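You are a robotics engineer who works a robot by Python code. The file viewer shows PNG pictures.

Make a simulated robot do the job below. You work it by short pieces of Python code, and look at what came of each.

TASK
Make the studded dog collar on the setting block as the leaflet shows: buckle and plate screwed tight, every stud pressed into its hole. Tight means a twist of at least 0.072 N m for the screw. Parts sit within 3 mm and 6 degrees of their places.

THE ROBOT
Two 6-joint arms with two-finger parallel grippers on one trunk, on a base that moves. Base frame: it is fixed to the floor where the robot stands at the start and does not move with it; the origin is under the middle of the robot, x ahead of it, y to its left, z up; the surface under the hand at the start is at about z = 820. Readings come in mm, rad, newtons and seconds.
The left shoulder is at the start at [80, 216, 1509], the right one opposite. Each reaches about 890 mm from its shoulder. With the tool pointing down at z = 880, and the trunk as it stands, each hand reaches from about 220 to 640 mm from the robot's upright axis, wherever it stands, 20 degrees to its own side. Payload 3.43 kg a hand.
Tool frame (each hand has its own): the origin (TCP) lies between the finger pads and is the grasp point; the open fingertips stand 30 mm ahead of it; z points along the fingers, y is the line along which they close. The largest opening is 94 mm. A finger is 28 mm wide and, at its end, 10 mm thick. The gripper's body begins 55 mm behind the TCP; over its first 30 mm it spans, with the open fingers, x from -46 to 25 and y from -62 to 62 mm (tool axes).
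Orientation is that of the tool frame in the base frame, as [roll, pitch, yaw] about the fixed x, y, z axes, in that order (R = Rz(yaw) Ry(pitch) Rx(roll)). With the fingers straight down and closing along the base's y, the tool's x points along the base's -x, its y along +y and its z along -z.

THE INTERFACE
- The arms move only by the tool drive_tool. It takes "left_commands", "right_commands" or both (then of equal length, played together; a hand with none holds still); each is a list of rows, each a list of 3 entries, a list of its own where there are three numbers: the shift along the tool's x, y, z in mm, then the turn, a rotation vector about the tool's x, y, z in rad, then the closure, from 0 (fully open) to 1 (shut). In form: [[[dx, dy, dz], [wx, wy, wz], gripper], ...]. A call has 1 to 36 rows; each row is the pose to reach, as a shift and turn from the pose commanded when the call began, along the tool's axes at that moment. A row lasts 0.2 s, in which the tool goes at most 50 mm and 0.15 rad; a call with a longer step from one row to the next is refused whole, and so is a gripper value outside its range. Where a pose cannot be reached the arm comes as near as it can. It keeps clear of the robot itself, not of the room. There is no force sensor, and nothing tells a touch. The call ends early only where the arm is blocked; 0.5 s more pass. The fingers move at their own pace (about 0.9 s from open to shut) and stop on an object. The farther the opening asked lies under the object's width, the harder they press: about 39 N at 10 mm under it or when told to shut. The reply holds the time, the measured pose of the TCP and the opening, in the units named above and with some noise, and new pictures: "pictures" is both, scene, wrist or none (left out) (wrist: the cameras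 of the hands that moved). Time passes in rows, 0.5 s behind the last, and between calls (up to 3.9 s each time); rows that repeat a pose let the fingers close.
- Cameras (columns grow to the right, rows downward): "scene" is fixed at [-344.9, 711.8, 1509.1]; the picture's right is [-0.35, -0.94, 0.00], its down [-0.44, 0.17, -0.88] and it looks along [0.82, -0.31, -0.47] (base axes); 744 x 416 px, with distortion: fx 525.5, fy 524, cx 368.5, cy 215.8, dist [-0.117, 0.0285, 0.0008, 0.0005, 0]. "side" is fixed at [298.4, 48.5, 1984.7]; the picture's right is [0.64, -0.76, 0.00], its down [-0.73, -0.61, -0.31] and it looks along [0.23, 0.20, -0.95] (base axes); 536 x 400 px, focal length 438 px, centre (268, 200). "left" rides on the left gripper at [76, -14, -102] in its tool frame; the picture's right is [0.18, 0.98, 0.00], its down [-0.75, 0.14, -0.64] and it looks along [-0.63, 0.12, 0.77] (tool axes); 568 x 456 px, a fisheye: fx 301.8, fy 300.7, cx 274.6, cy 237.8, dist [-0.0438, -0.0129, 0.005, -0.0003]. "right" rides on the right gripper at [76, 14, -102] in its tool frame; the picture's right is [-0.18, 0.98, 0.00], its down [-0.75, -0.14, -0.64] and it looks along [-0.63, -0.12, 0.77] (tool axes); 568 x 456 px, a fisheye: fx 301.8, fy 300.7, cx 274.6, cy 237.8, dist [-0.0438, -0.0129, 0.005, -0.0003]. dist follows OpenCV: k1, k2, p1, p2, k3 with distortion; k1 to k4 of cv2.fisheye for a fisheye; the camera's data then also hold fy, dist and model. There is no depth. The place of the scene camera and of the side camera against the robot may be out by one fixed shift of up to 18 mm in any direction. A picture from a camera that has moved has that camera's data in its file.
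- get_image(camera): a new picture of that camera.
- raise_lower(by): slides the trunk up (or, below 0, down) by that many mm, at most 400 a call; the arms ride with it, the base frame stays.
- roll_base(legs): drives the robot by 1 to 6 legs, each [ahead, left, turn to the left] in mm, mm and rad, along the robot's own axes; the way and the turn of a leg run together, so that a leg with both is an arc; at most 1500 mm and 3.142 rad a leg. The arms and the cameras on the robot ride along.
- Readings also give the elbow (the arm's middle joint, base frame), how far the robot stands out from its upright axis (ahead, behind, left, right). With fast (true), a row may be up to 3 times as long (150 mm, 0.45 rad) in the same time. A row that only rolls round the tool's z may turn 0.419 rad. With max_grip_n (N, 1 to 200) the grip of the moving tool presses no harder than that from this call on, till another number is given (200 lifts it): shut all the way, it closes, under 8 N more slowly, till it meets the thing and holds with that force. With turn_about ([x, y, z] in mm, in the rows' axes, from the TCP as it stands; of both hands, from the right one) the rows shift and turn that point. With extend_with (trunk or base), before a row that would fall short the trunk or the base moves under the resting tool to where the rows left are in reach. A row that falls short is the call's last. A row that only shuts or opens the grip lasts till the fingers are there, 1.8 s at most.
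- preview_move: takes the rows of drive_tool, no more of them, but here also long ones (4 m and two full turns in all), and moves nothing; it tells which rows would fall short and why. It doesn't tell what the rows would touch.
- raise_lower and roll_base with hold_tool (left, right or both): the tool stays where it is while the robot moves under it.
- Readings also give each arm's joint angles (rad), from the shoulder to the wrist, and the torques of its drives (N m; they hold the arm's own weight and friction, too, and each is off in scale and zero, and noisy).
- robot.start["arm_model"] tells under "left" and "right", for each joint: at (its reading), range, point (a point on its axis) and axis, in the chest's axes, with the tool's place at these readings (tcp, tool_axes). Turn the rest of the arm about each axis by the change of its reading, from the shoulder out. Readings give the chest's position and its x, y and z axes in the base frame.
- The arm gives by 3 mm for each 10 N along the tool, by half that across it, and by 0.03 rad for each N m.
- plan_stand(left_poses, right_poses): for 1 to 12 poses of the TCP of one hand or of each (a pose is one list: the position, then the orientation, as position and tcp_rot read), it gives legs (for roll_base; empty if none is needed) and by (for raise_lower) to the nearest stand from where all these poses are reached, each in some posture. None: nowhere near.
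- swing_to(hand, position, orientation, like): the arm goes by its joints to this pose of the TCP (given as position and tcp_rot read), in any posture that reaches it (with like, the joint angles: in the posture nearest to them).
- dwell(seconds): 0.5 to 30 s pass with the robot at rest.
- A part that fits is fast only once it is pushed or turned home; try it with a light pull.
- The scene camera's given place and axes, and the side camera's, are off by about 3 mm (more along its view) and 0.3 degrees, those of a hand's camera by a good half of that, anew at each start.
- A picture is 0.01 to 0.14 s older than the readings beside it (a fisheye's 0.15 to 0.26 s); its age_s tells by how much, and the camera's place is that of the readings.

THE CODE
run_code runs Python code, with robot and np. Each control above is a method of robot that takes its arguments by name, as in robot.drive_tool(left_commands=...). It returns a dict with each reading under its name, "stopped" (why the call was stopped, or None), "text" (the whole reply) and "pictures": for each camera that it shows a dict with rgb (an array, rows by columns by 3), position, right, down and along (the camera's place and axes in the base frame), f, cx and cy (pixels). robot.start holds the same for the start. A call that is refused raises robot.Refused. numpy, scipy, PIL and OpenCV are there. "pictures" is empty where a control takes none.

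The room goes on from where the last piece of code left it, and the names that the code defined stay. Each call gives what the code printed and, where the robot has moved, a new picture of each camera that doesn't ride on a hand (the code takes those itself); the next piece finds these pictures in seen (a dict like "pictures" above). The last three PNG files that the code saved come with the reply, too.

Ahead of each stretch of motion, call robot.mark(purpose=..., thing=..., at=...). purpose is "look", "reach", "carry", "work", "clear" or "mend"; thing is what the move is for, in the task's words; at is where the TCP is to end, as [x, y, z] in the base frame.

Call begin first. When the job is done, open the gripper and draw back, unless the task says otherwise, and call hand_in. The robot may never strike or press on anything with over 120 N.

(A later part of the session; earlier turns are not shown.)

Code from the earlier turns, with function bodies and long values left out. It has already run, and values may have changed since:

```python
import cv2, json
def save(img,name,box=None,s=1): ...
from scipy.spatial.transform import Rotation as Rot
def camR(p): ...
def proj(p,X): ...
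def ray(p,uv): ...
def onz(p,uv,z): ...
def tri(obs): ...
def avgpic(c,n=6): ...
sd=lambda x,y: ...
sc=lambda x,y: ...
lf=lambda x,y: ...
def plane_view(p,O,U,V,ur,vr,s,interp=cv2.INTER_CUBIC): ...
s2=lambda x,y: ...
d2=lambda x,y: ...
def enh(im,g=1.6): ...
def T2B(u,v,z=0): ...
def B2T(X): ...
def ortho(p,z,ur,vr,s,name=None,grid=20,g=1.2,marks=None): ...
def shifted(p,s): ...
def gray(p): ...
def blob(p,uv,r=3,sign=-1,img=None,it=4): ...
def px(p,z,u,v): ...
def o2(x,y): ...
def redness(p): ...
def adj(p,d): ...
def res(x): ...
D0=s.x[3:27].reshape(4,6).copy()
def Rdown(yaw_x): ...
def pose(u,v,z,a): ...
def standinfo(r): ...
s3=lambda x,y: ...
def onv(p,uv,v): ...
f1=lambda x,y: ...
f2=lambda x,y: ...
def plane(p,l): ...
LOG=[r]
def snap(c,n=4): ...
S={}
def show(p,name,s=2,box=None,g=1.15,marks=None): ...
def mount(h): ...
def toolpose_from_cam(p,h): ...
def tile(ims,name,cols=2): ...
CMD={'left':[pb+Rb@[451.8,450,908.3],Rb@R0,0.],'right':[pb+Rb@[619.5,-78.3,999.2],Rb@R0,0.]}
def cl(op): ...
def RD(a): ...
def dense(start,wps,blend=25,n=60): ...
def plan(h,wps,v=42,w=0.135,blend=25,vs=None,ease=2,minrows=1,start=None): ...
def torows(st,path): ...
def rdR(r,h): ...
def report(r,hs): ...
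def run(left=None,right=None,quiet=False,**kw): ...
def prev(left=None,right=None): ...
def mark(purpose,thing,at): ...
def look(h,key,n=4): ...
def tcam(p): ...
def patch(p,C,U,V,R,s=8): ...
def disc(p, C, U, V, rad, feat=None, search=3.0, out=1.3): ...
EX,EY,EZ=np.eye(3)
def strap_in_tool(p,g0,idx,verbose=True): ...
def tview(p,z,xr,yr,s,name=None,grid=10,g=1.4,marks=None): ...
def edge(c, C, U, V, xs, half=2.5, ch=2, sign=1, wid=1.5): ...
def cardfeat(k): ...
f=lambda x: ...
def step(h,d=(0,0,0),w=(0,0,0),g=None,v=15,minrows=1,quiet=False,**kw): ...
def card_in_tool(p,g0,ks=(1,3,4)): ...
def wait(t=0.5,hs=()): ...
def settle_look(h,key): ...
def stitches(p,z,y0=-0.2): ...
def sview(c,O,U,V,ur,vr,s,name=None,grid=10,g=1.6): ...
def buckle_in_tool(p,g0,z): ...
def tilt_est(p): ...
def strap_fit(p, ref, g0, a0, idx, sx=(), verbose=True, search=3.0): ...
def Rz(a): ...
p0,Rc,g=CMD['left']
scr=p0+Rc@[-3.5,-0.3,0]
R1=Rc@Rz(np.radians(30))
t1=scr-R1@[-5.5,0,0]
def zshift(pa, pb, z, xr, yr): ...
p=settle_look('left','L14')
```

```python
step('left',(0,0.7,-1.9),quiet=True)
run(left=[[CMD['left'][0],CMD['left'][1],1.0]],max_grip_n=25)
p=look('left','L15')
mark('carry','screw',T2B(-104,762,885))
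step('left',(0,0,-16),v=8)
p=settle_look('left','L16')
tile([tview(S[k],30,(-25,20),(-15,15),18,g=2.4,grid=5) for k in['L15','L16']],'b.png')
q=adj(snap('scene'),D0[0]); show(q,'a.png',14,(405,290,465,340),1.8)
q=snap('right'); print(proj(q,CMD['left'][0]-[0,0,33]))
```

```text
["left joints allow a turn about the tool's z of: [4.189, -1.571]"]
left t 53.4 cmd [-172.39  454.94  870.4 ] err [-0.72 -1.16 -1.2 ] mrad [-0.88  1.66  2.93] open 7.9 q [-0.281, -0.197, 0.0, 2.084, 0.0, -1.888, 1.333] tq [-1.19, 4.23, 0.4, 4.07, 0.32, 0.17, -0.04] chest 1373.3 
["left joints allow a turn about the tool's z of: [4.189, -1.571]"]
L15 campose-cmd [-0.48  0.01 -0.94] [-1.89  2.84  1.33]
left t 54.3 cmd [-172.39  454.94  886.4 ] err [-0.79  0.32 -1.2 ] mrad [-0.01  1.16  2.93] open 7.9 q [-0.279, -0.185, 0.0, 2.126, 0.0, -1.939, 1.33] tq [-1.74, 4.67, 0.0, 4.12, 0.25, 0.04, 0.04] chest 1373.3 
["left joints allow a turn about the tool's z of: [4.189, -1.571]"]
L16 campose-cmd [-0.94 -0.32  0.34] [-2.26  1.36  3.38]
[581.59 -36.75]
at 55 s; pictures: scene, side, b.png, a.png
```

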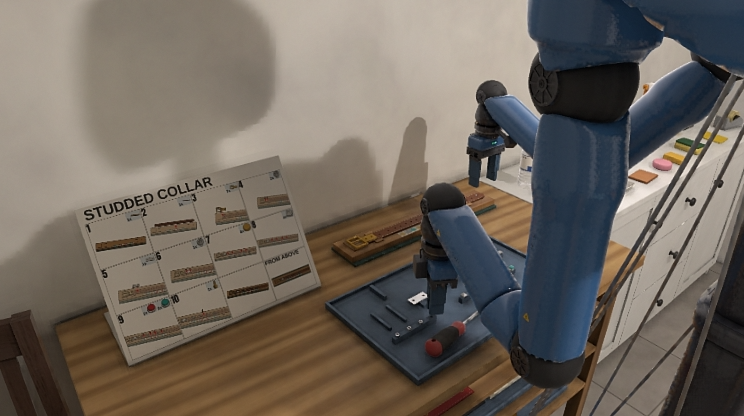

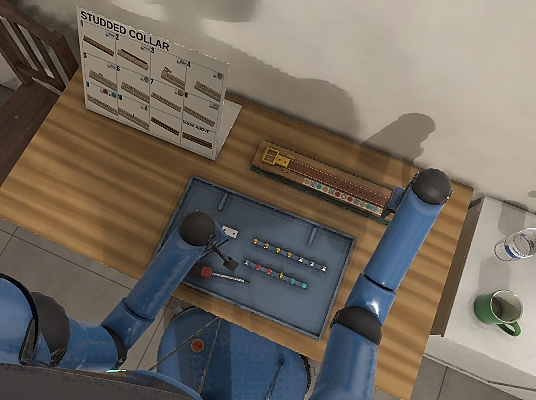

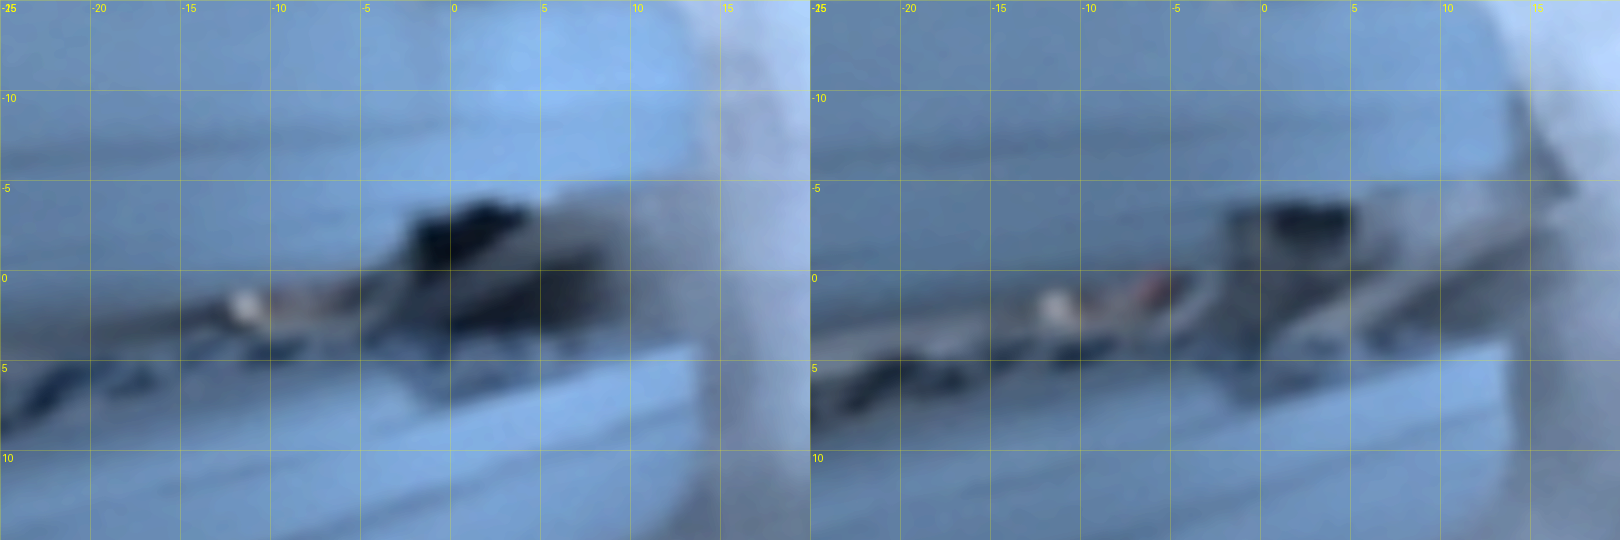

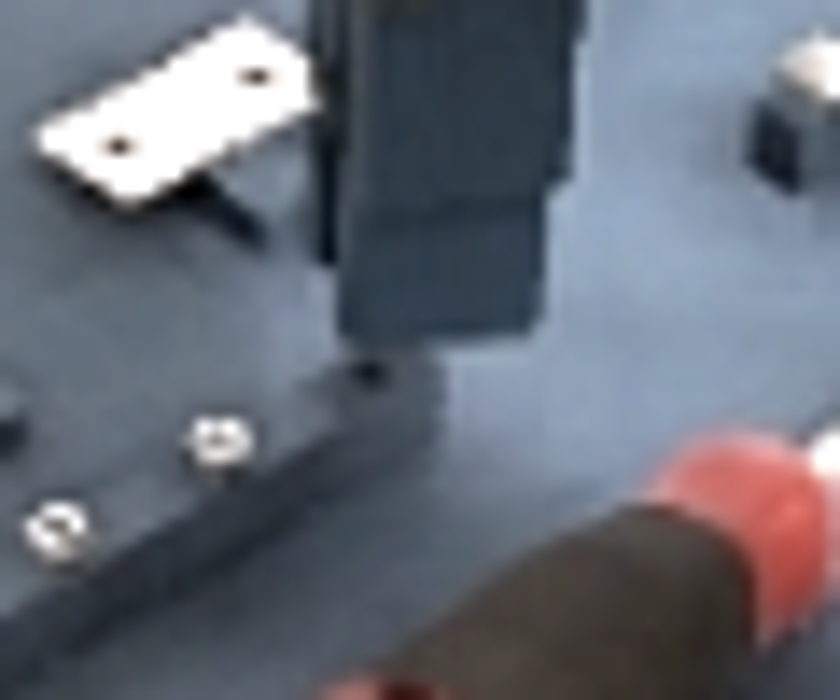

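```python
def zshift(pa,pb,z,xr,yr,x0=(0,0,0,0)):
    a=cv2.cvtColor(plane_view(tcam(pa),[0,0,z],EX,EY,xr,yr,3),cv2.COLOR_RGB2GRAY).astype(np.float32)
    def f(x):
        R=Rz(x[3]); b=cv2.cvtColor(plane_view(tcam(pb),[x[0],x[1],z+x[2]],R@EX,R@EY,xr,yr,3),cv2.COLOR_RGB2GRAY).astype(np.float32)
        d=cv2.GaussianBlur(a-b,(0,0),1.5); d-=cv2.GaussianBlur(d,(0,0),12); return d.ravel()
    x=np.array(x0,float)
    for it in range(12):
        r=f(x); J=np.stack([(f(x+e)-f(x-e))/(2*e.sum()) for e in np.diag([.2,.2,.4,.003])],1); x=x-np.linalg.lstsq(J,r,rcond=None)[0]
    return x
print(zshift(S['L14'],S['L15'],32.5,(-25,25),(-90,-50)), zshift(S['L15'],S['L16'],32.5,(-25,25),(-90,-50),(0,0,16,0)))
tile([tview(S['L16'],48.6,(-25,10),(-12,12),22,g=3,grid=5),tview(S['L15'],32.5,(-40,40),(-100,-20),9,g=1,grid=5)],'b.png')
pl=plan('left',[(T2B(-172.4,455,899),None,None),(T2B(-103,761.8,906),RD(0),None),(T2B(-103,761.8,895),RD(0),None)],blend=[8,10],vs=[20,42,15])
run(left=pl)
p=settle_look('left','L17')
strap_fit(p,0,[-7.5,-0.6,45],0,[2,3,4],(np.arange(30,95,3.),np.arange(32,95,3.)))
tview(p,43,(-40,100),(-40,40),12,'a.png',g=2)
q=snap('right'); S['R13']=q; uv=proj(q,T2B(-109,762,860)); print(uv); show(q,'c.png',14,(int(uv[0])-40,int(uv[1])-30,min(568,int(uv[0])+40),int(uv[1])+30),1.8)
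```

```text
[-0.38 -1.68 -0.15 -0.  ] [ 0.71  0.69 15.23  0.  ]
left t 57.4 cmd [-103.   761.8  895. ] err [-2.49 -0.89 -0.3 ] mrad [-8.59 -2.    0.32] open 7.9 q [-0.246, 0.757, 0.0, 0.819, 0.003, -1.58, 1.819] tq [-0.23, 19.59, -0.18, 4.62, 0.28, 0.08, 0.0] chest 1373.3 
["left joints allow a turn about the tool's z of: [4.712, -1.047]"]
L17 campose-cmd [-1.04 -0.36 -0.06] [-6.42 -2.    0.78]
strapfit ref 0 [-7.2  -2.17 47.21] yaw 0.2 tilt [0.24 0.68] holes [2, 3, 4] 43 rms 0.55
[566.24 178.5 ]
at 58 s; pictures: scene, side, b.png, a.png, c.png
```

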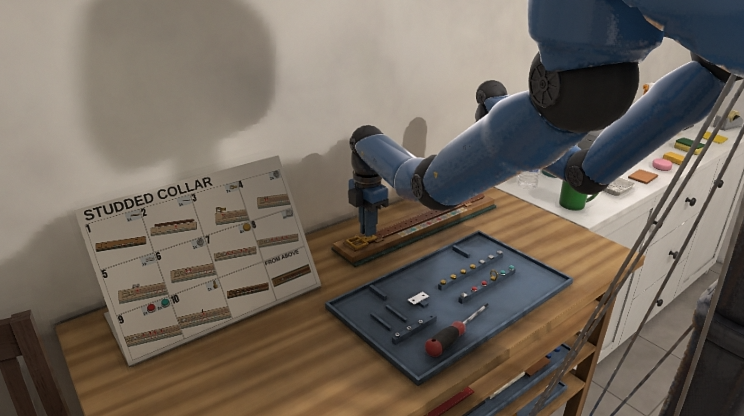

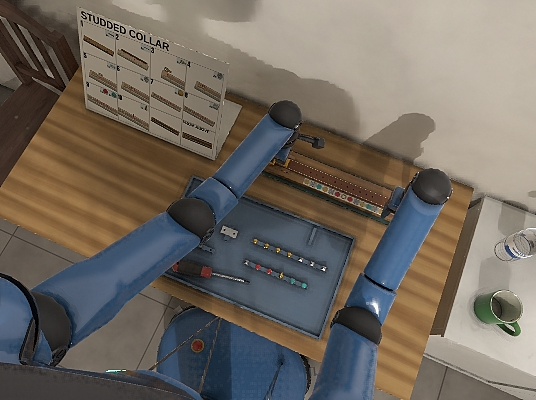

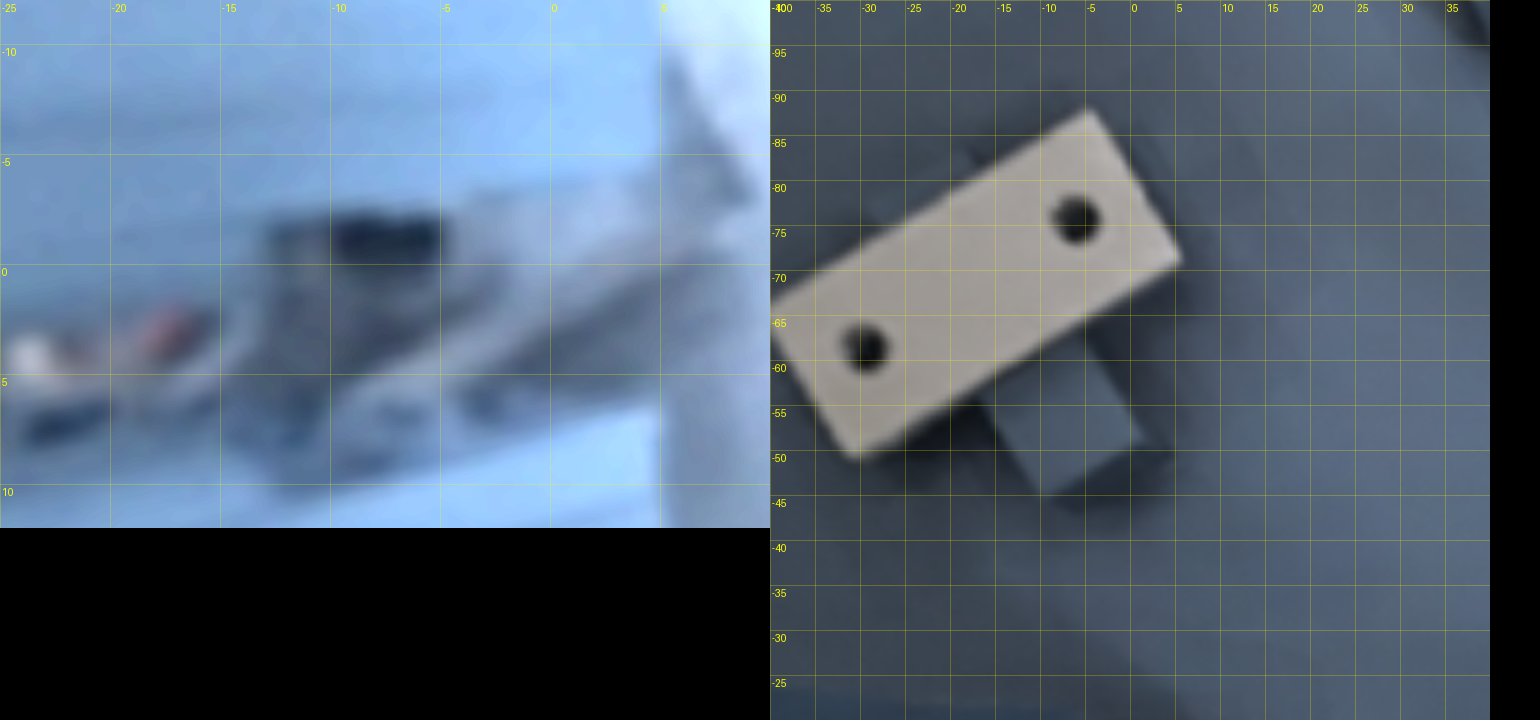

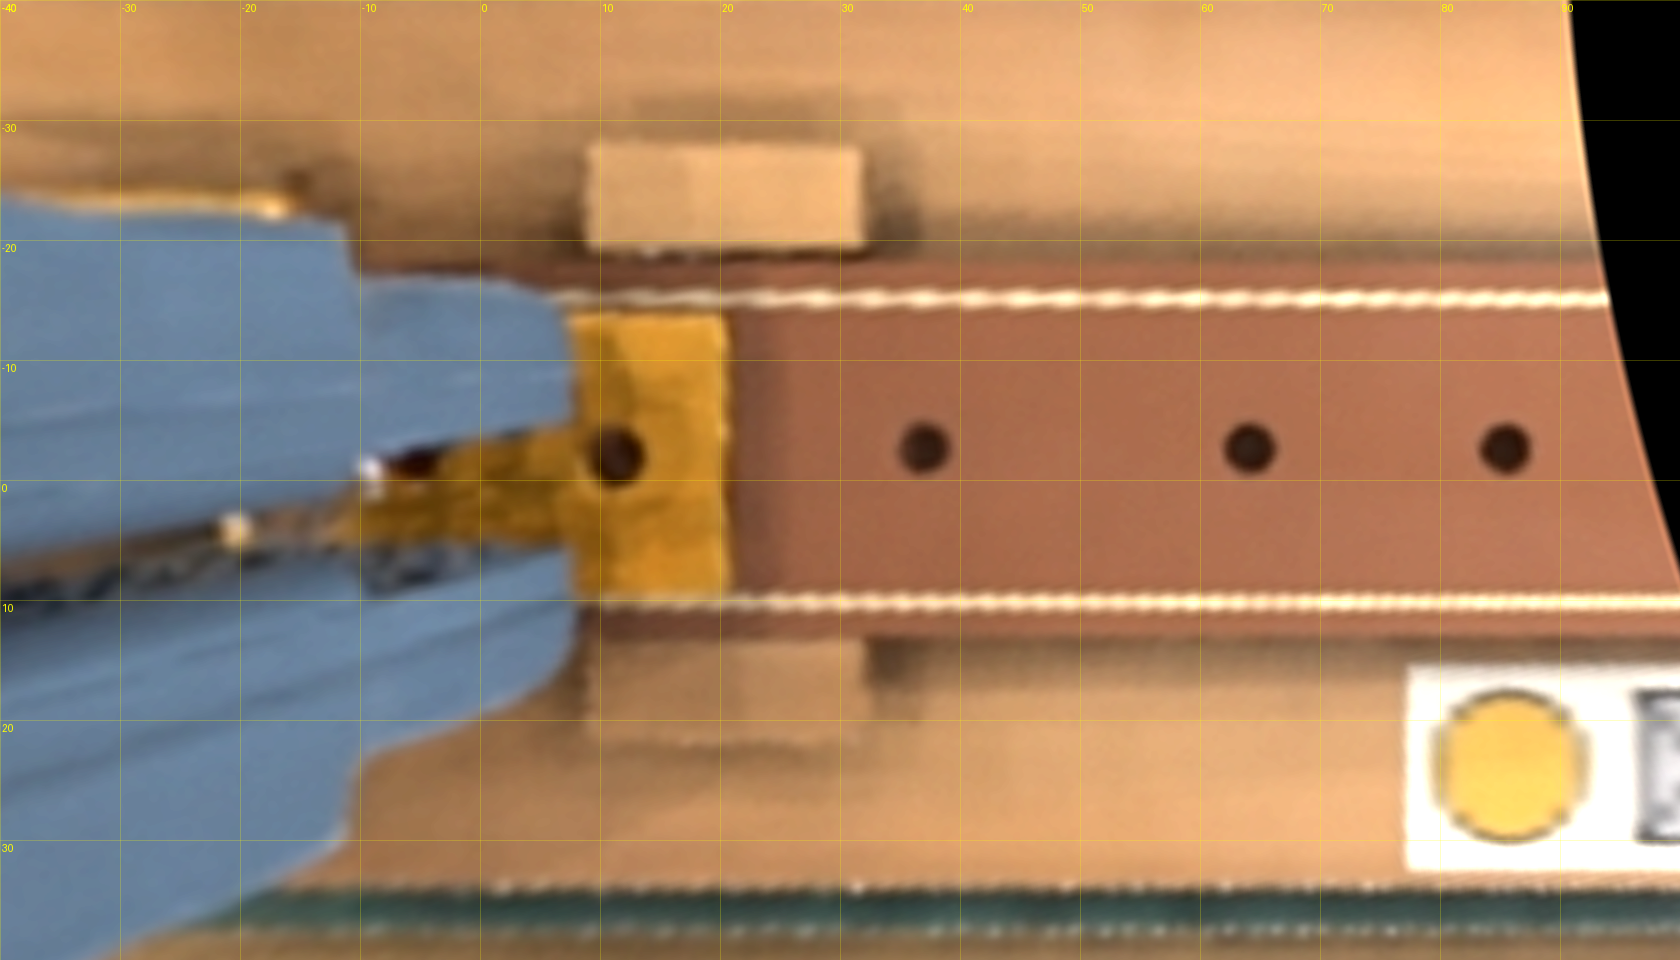

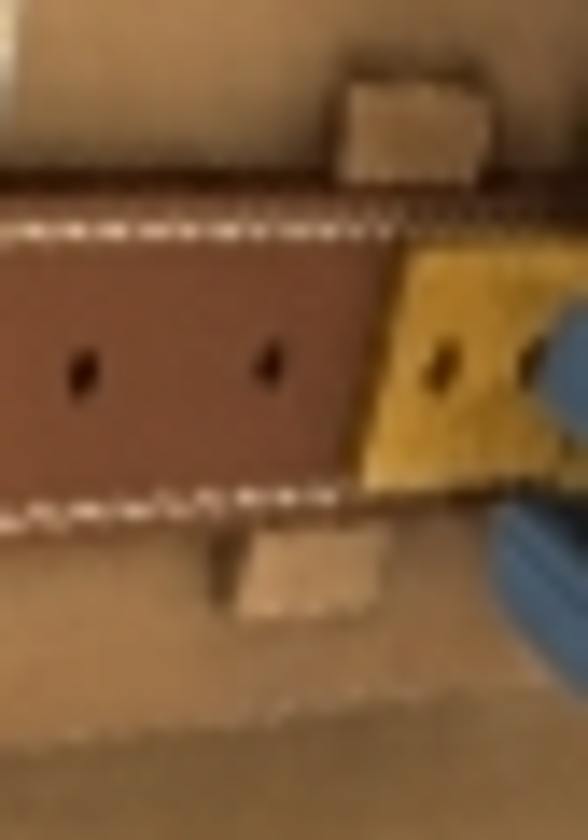

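```python
def fitL0(p,g): return strap_fit(p,0,g,0,[2,3,4],(np.arange(30,92,3.),np.arange(32,92,3.)))
step('left',(0.3,-1.45,5.7),v=4)
p=settle_look('left','L18'); fitL0(p,[-7.5,-0.7,41.5]); tview(p,38,(-25,25),(-15,15),24,'a.png',g=2.4,grid=5)
```

```text
left t 58.8 cmd [-102.7   763.25  889.3 ] err [-1.21 -0.21 -1.  ] mrad [-1.6  -2.   -2.68] open 7.9 q [-0.248, 0.766, 0.0, 0.78, 0.003, -1.55, 1.819] tq [-0.58, 20.43, 0.03, 4.16, 0.32, 0.24, 0.02] chest 1373.3 
["left joints allow a turn about the tool's z of: [4.712, -1.047]"]
L18 campose-cmd [-0.53 -1.4   0.99] [-4.94 -2.39 -0.28]
strapfit ref 0 [-7.65 -0.82 41.12] yaw 0.1 tilt [-0.12  0.68] holes [2, 3, 4] 41 rms 0.47
at 59 s; pictures: scene, side, a.png
```

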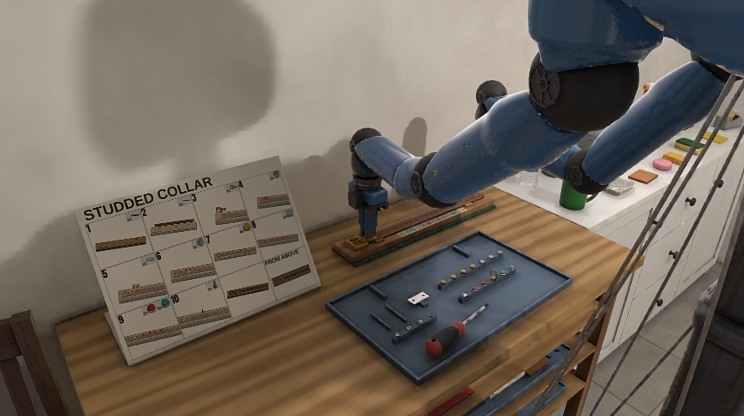

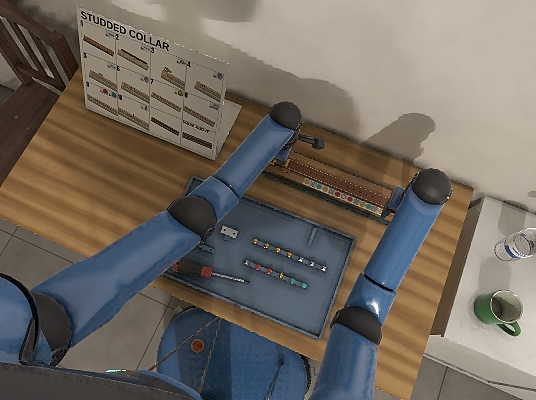

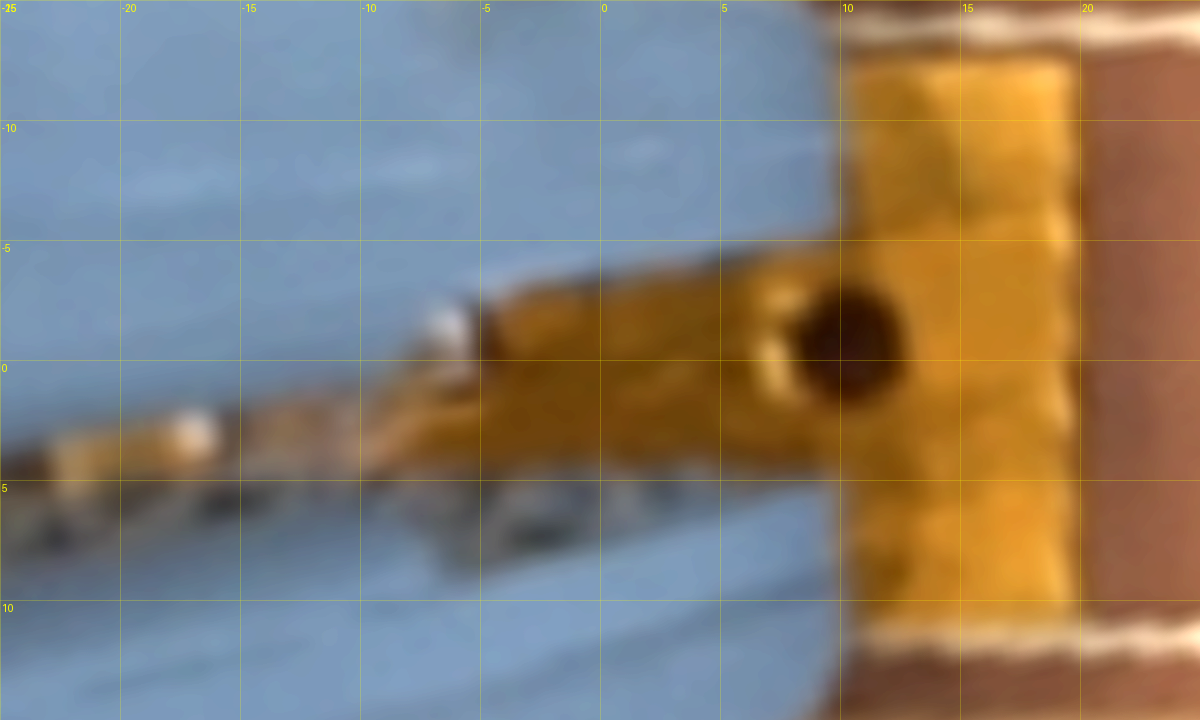

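```python
step('left',(0,0,4.6),v=2.5)
p=settle_look('left','L19'); report(LOG[-1],['left']); fitL0(p,[-7.5,-0.7,37]); tview(p,35,(-25,25),(-15,15),24,'a.png',g=2.4,grid=5)
```

```text
left t 60.1 cmd [-102.7   763.25  884.7 ] err [-1.29  0.23  0.1 ] mrad [-3.59 -1.    0.32] open 7.9 q [-0.248, 0.773, 0.0, 0.757, 0.003, -1.532, 1.819] tq [-0.5, 19.32, -0.05, 3.68, 0.34, 0.53, 0.02] chest 1373.3 
["left joints allow a turn about the tool's z of: [4.712, -1.047]"]
L19 campose-cmd [-1.09 -1.26  2.01] [-5.02 -2.06 -1.56]
left t 60.6 cmd [-102.7   763.25  884.7 ] err [-1.29  0.23  0.1 ] mrad [-3.59 -1.    0.32] open 7.9 q [-0.248, 0.773, 0.0, 0.756, 0.003, -1.532, 1.819] tq [-0.77, 18.78, -0.13, 3.33, 0.36, 0.5, 0.03] chest 1373.3 
strapfit ref 0 [-7.51 -0.72 37.37] yaw 0.2 tilt [-0.12  0.58] holes [2, 3, 4] 41 rms 0.52
at 61 s; pictures: scene, side, a.png
```

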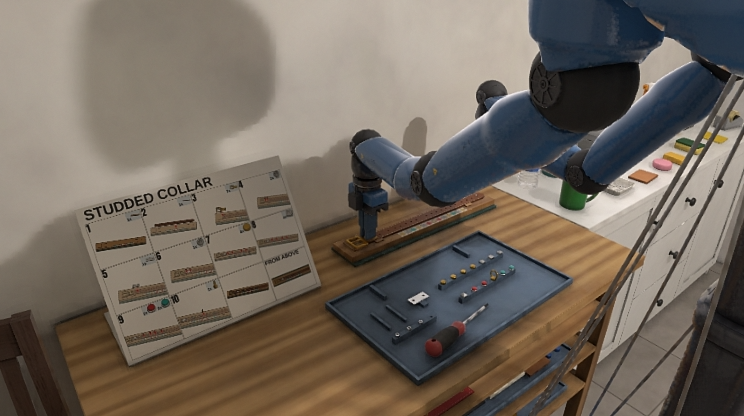

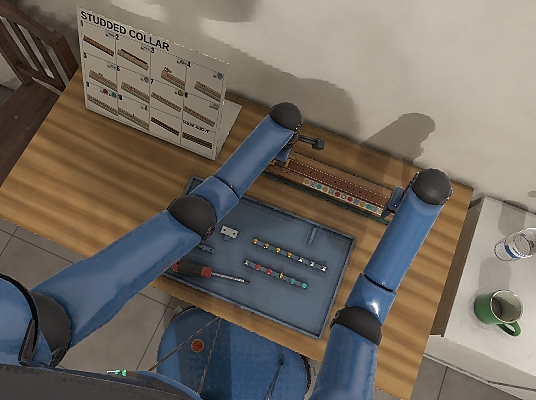

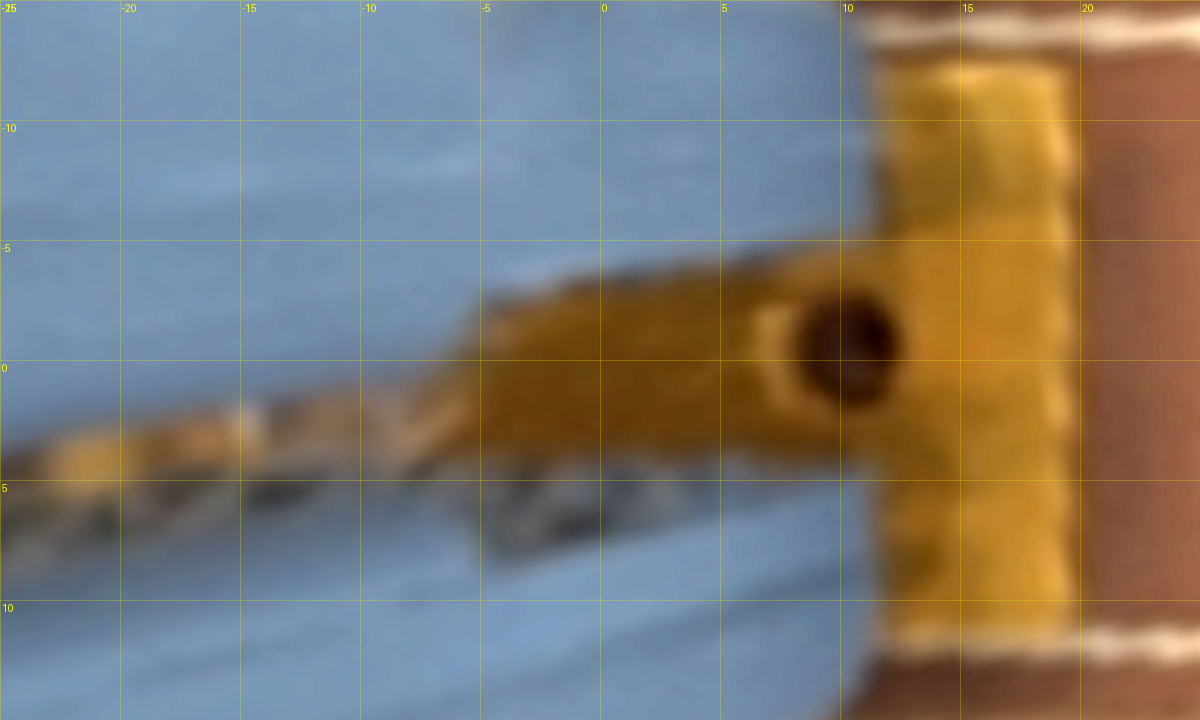

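```python
mark('work','screw',CMD['left'][0]-[0,0,1.5])
step('left',(0,0,1.5))
p=settle_look('left','L20'); report(LOG[-1],['left']); fitL0(p,[-7.5,-0.7,37]);
tile([tview(S[k],35,(-25,15),(-12,12),20,g=2.6,grid=5) for k in['L19','L20']],'a.png')
```

```text
left t 60.9 cmd [-102.7   763.25  883.2 ] err [-1.29  0.23  1.6 ] mrad [-3.59 -1.    0.32] open 7.9 q [-0.248, 0.773, 0.0, 0.754, 0.003, -1.531, 1.819] tq [-0.62, 18.05, 0.21, 3.22, 0.3, 0.79, 0.09] chest 1373.2 
["left joints allow a turn about the tool's z of: [4.712, -1.047]"]
L20 campose-cmd [-1.02 -1.28  3.53] [-4.79 -1.76 -1.34]
left t 61.4 cmd [-102.7   763.25  883.2 ] err [-1.29  0.23  1.6 ] mrad [-3.59 -1.    0.32] open 7.9 q [-0.248, 0.775, 0.0, 0.752, 0.003, -1.531, 1.819] tq [-0.91, 18.21, -0.18, 3.53, 0.34, 0.63, 0.01] chest 1373.2 
strapfit ref 0 [-7.51 -0.71 37.35] yaw 0.4 tilt [-0.08  0.59] holes [2, 3, 4] 41 rms 0.53
at 61 s; pictures: scene, side, a.png
```

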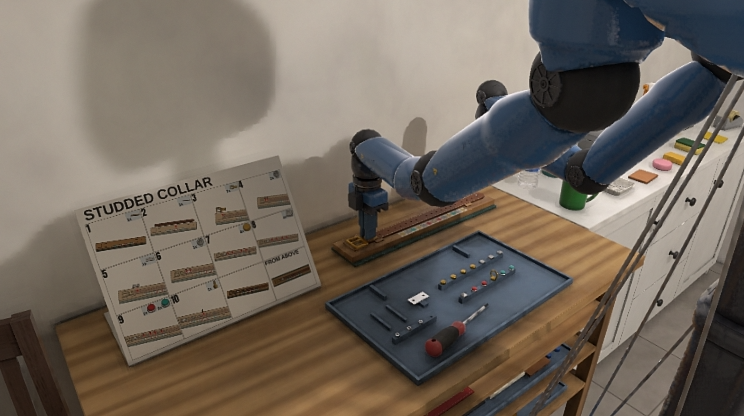

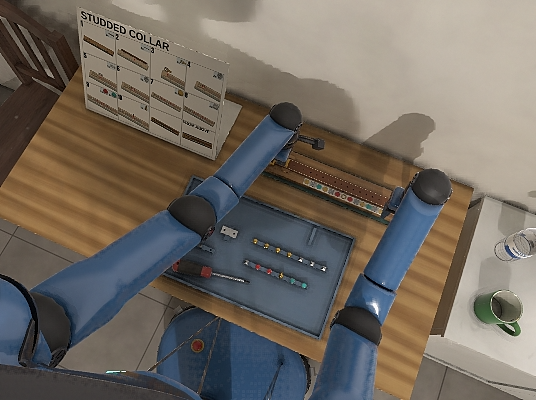

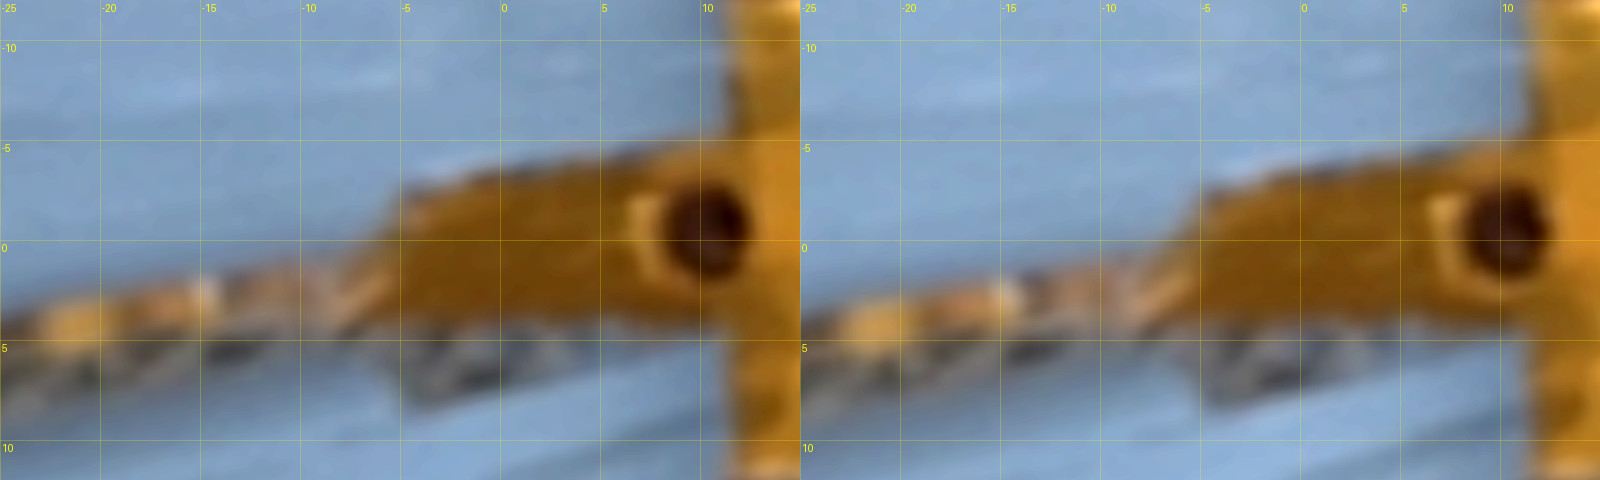

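```python
mark('clear','screw',CMD['left'][0]+[0,0,20])
step('left',(0,0,-2.0),quiet=True)
run(left=[[CMD['left'][0],CMD['left'][1],cl(20)]])
step('left',(0,0,-10),v=10,quiet=True)
p=settle_look('left','L21'); x,_,_=fitL0(p,[-7.5,-0.7,47]);
tview(p,x[2]-2,(-40,30),(-20,20),20,'a.png',g=2.2,grid=5)
```

```text
["left joints allow a turn about the tool's z of: [4.712, -1.047]"]
left t 62.8 cmd [-102.7   763.25  885.2 ] err [-0.13 -1.47 -1.4 ] mrad [-5.59 -1.    0.32] open 19.8 q [-0.25, 0.775, 0.0, 0.75, 0.002, -1.529, 1.82] tq [-0.65, 20.19, 0.13, 4.96, 0.33, 0.1, 0.01] chest 1373.7 
["left joints allow a turn about the tool's z of: [4.712, -1.047]"]
["left joints allow a turn about the tool's z of: [4.712, -1.047]"]
L21 campose-cmd [ 0.71  1.24 -1.06] [-4.76 -1.64  0.01]
strapfit ref 0 [-7.83 -0.68 46.79] yaw 2.8 tilt [0.33 0.67] holes [2, 3, 4] 41 rms 0.60
at 64 s; pictures: scene, side, a.png
```

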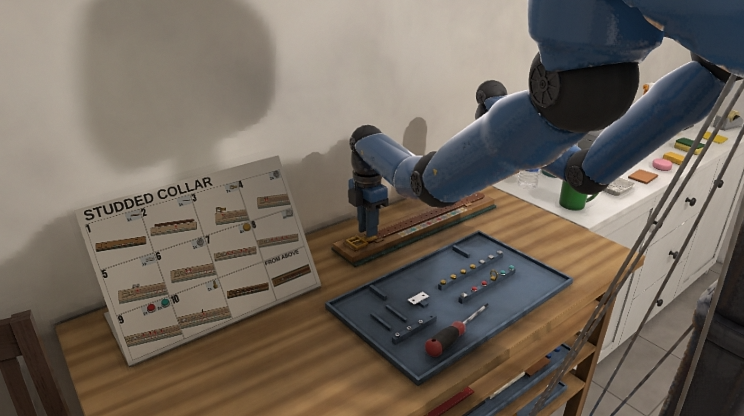

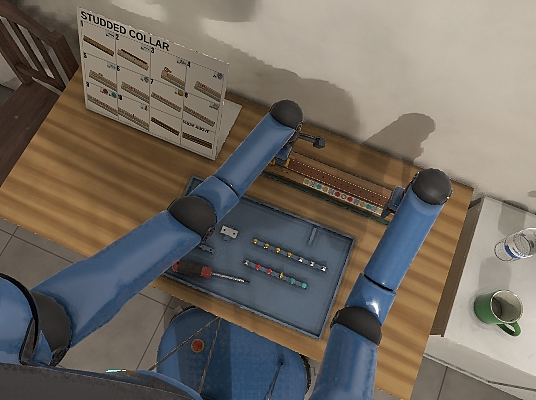

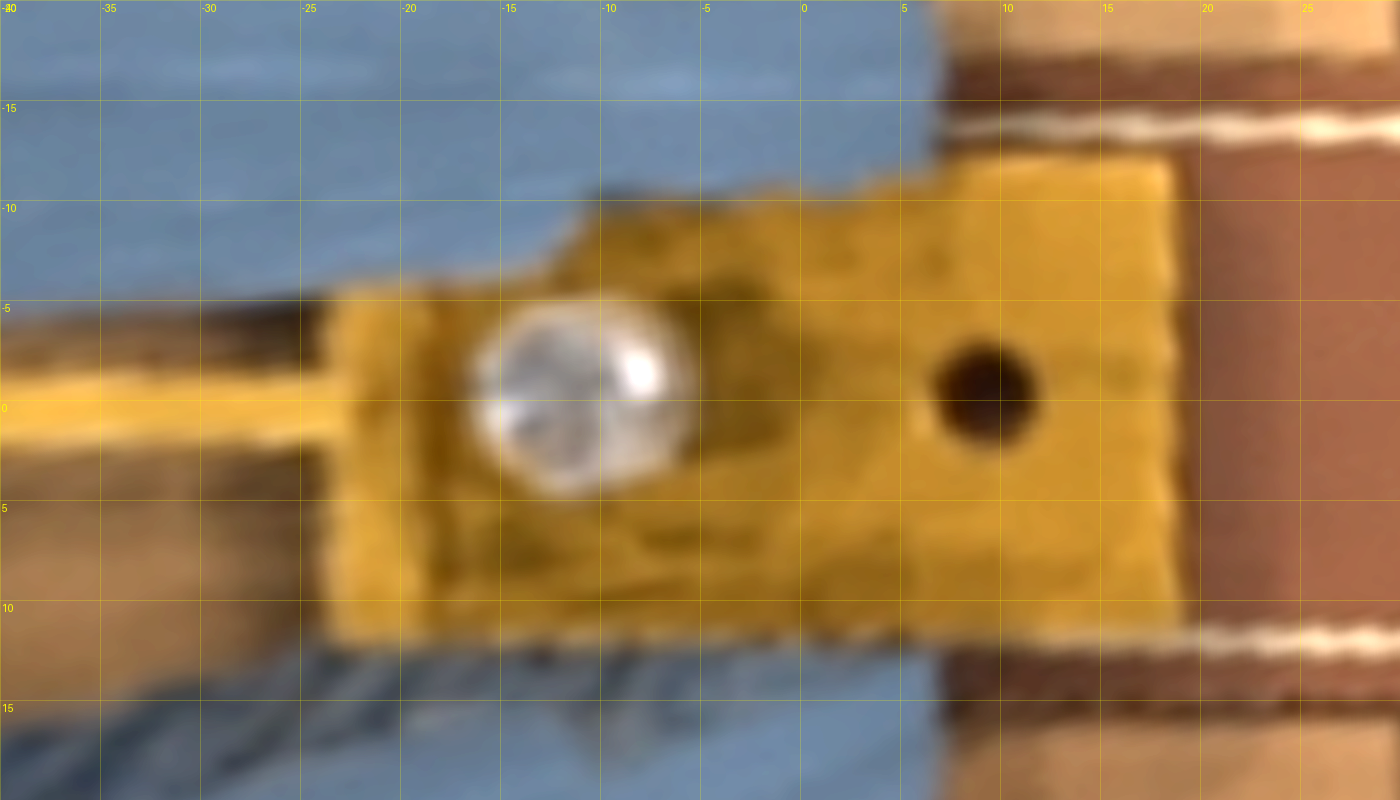

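```python
def silhouette(p,C,rad,feat,search=4.,ext=0.):
    # centre of the bounding extents of a blob on the plane z=C[2] (tool frame)
    c=tcam(p); im,uu,vv,ok=patch(c,C,EX,EY,rad+ext+search,8); f=cv2.GaussianBlur(feat(im),(0,0),2)
    d=np.hypot(uu,vv); from scipy import ndimage as ni
    lo=np.median(f[d>rad+ext+search*.6]); hi=np.percentile(f[d<rad+1],60)
    m=ni.binary_fill_holes(f>lo+.45*(hi-lo)); lab,n=ni.label(m); k=np.argmax([np.sum((lab==i+1)&(d<rad+1)) for i in range(n)])+1; m=lab==k
    e=[uu[m].min(),uu[m].max(),vv[m].min(),vv[m].max()]
    return np.array(C,float)+[(e[0]+e[1])/2,(e[2]+e[3])/2,0],(e[1]-e[0],e[3]-e[2])
redish=lambda a:a[...,0]-.6*a[...,2]
print(silhouette(S['L11'],[-5,-1,40.3],4.5,redish,ext=1))
mark('reach','screw',T2B(-202.4,454.2,870))
pl=plan('left',[(T2B(-102.7,763.2,903),None,None),(T2B(-202.4,454.2,898),RD(-30),None),(T2B(-202.4,454.2,879.5),RD(-30),None)],blend=[6,12],vs=[15,42,15])
run(left=pl)
p=settle_look('left','L22'); C,e=silhouette(p,[-7.5,-0.7,39],4.5,redish,ext=1); print(C,e); tview(p,39,(-40,30),(-20,20),16,'a.png',g=2.2,grid=5,marks=[C])
```

```text
(array([-5.5 , -1.38, 40.3 ]), (np.float64(10.75), np.float64(9.75)))
left t 66.8 cmd [-202.4  454.2  879.5] err [-0.74  0.03  0.1 ] mrad [-3.99  2.28  6.93] open 19.8 q [-0.18, -0.208, 0.0, 2.124, -0.002, -1.918, 1.234] tq [-1.15, 3.27, 0.29, 4.25, 0.28, 0.1, 0.04] chest 1373.8 
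["left joints allow a turn about the tool's z of: [4.189, -1.745]"]
L22 campose-cmd [ 1.05 -0.29 -0.45] [-3.55  1.91  7.13]
[-7.75 -0.32 39.  ] (np.float64(10.5), np.float64(9.25))
at 67 s; pictures: scene, side, a.png
```

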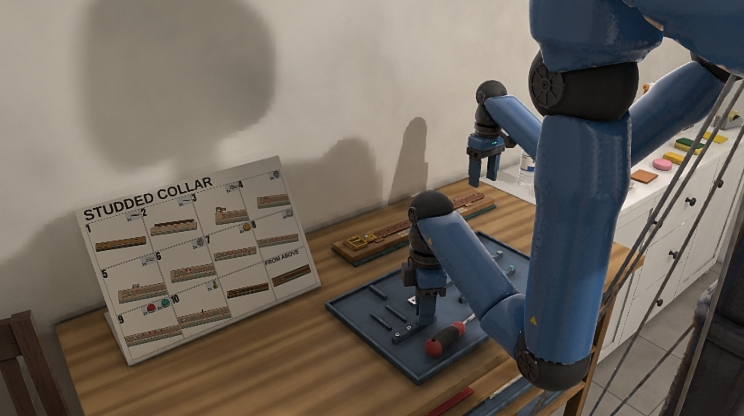

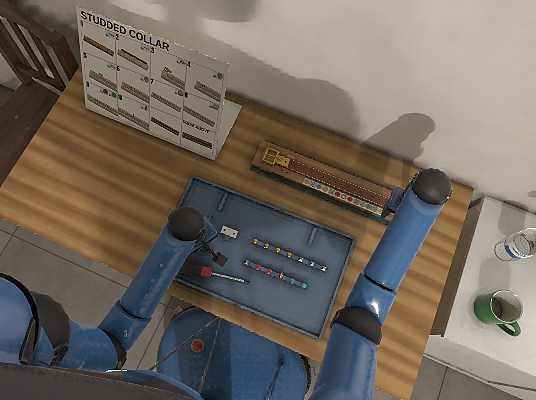

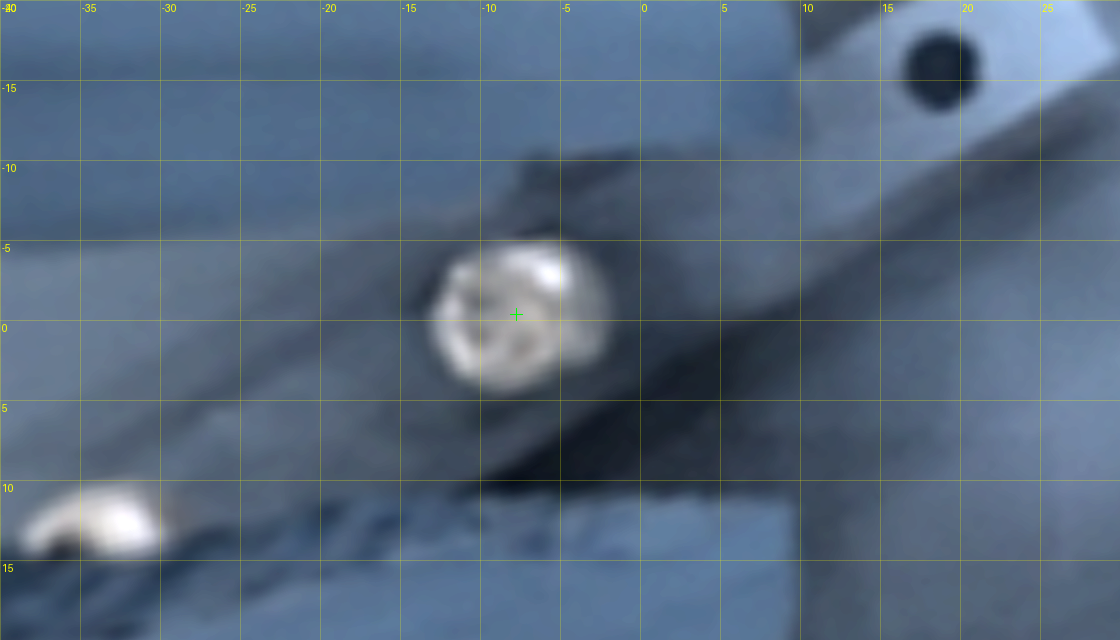

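```python
step('left',(-0.5,0.5,9.6),g=cl(14),v=6)
run(left=[[CMD['left'][0],CMD['left'][1],1.0]],max_grip_n=25)
p=look('left','L23')
H=disc(tcam(p),[18,-16,32.4],EX,EY,2.3,lambda a:-a[...,2]); print(H, H+30*np.array([-np.cos(np.radians(31.7)),np.sin(np.radians(31.7)),0]))
tile([tview(S[k],30,(-20,25),(-22,10),18,g=2.4,grid=5) for k in['L15','L23']],'b.png')
```

```text
left t 68.6 cmd [-203.08  454.02  869.9 ] err [-1.03 -0.95 -0.8 ] mrad [-3.11  1.79  3.93] open 13.8 q [-0.173, -0.216, 0.0, 2.101, -0.002, -1.888, 1.223] tq [-1.27, 3.38, 0.06, 4.14, 0.34, 0.19, 0.02] chest 1373.7 
["left joints allow a turn about the tool's z of: [4.189, -1.745]"]
left t 69.4 cmd [-203.08  454.02  869.9 ] err [-0.92 -0.57 -0.9 ] mrad [-3.11  1.79  3.93] open 7.9 q [-0.173, -0.215, 0.0, 2.1, 0.0, -1.887, 1.223] tq [-0.49, 3.43, 0.14, 4.0, 0.3, 0.02, -0.02] chest 1373.8 
["left joints allow a turn about the tool's z of: [4.189, -1.745]"]
L23 campose-cmd [-1.34  0.31  1.63] [-4.09  1.88  2.37]
[ 18.93 -16.56  32.4 ] [-6.59 -0.79 32.4 ]
at 69 s; pictures: scene, side, b.png
```

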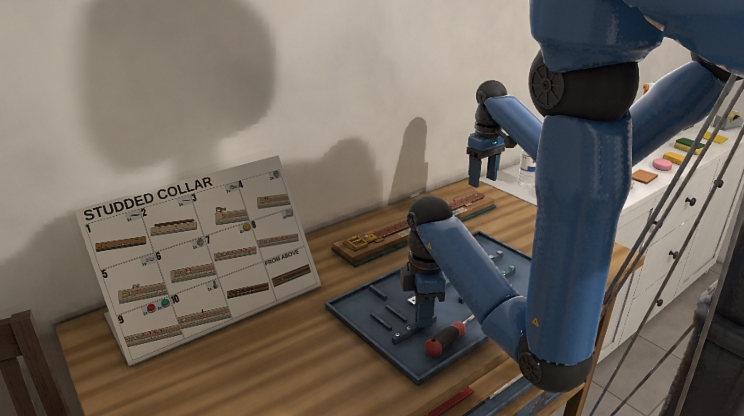

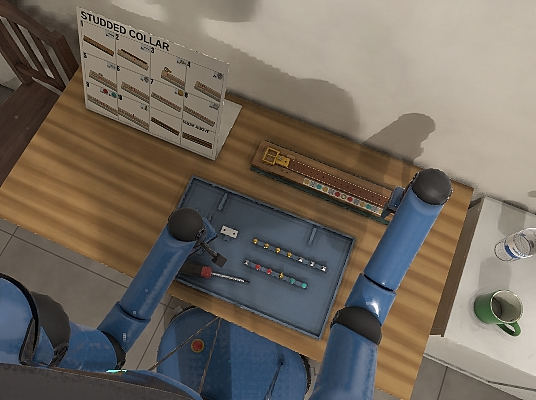

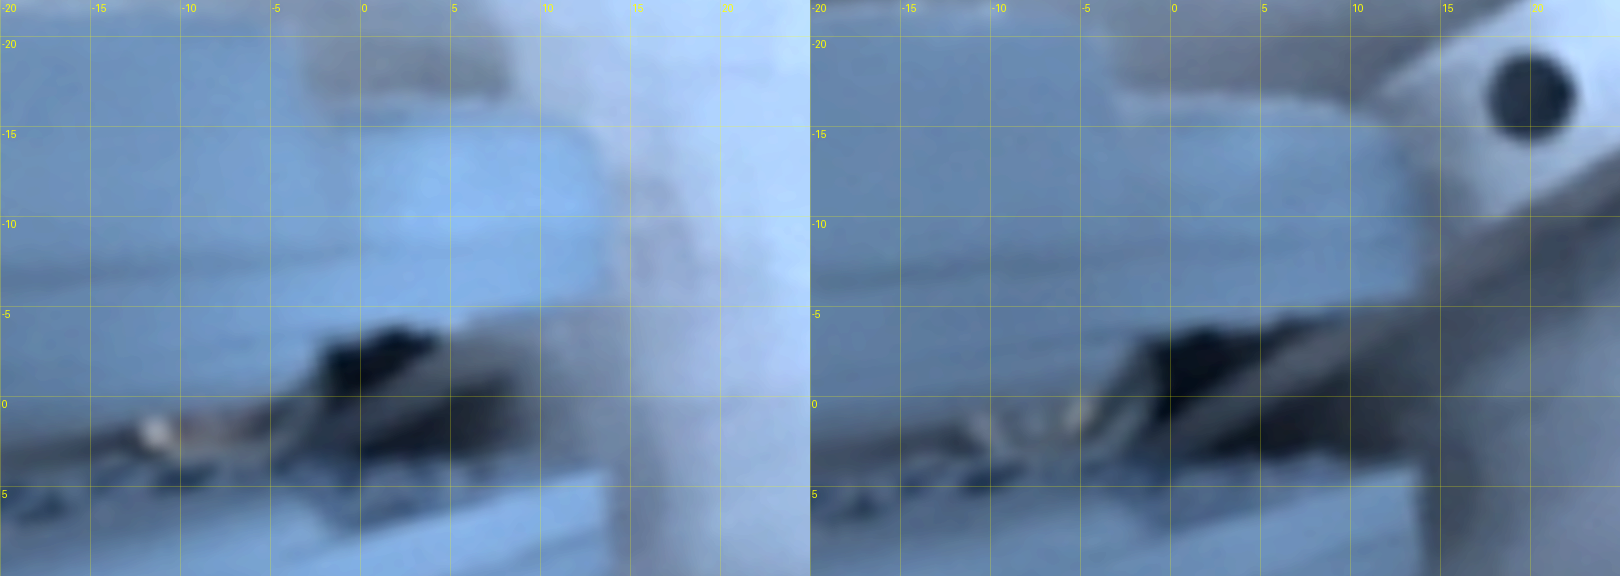

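```python
mark('carry','screw',T2B(-86.7,763.2,885))
c0=B2T(CMD['left'][0])
pl=plan('left',[(T2B(c0[0],c0[1],899),None,None),(T2B(-86.7,763.0,906),RD(0),None),(T2B(-86.7,763.0,890),RD(0),None)],blend=[10,10],vs=[14,42,12])
run(left=pl)
def fitL1(p,g): return strap_fit(p,1,g,0,[2,3,4,5],(np.arange(22,92,3.),np.arange(24,92,3.)))
p=settle_look('left','L24'); fitL1(p,[-6.5,-0.7,42]); tview(p,38,(-25,25),(-15,15),24,'a.png',g=2.4,grid=5)
```

```text
left t 72.5 cmd [-86.7 763.  890. ] err [-1.31  1.54 -1.8 ] mrad [0.59 2.   1.33] open 7.9 q [-0.274, 0.792, 0.0, 0.733, -0.002, -1.525, 1.848] tq [-1.37, 20.81, 0.17, 3.82, 0.31, 0.24, 0.07] chest 1373.8 
["left joints allow a turn about the tool's z of: [4.712, -1.047]"]
L24 campose-cmd [-1.54  1.29  0.57] [1.66 2.48 0.55]
strapfit ref 1 [-5.85  0.09 41.57] yaw 4.6 tilt [-0.71  0.46] holes [2, 3, 4, 5] 47 rms 0.55
at 73 s; pictures: scene, side, a.png
```

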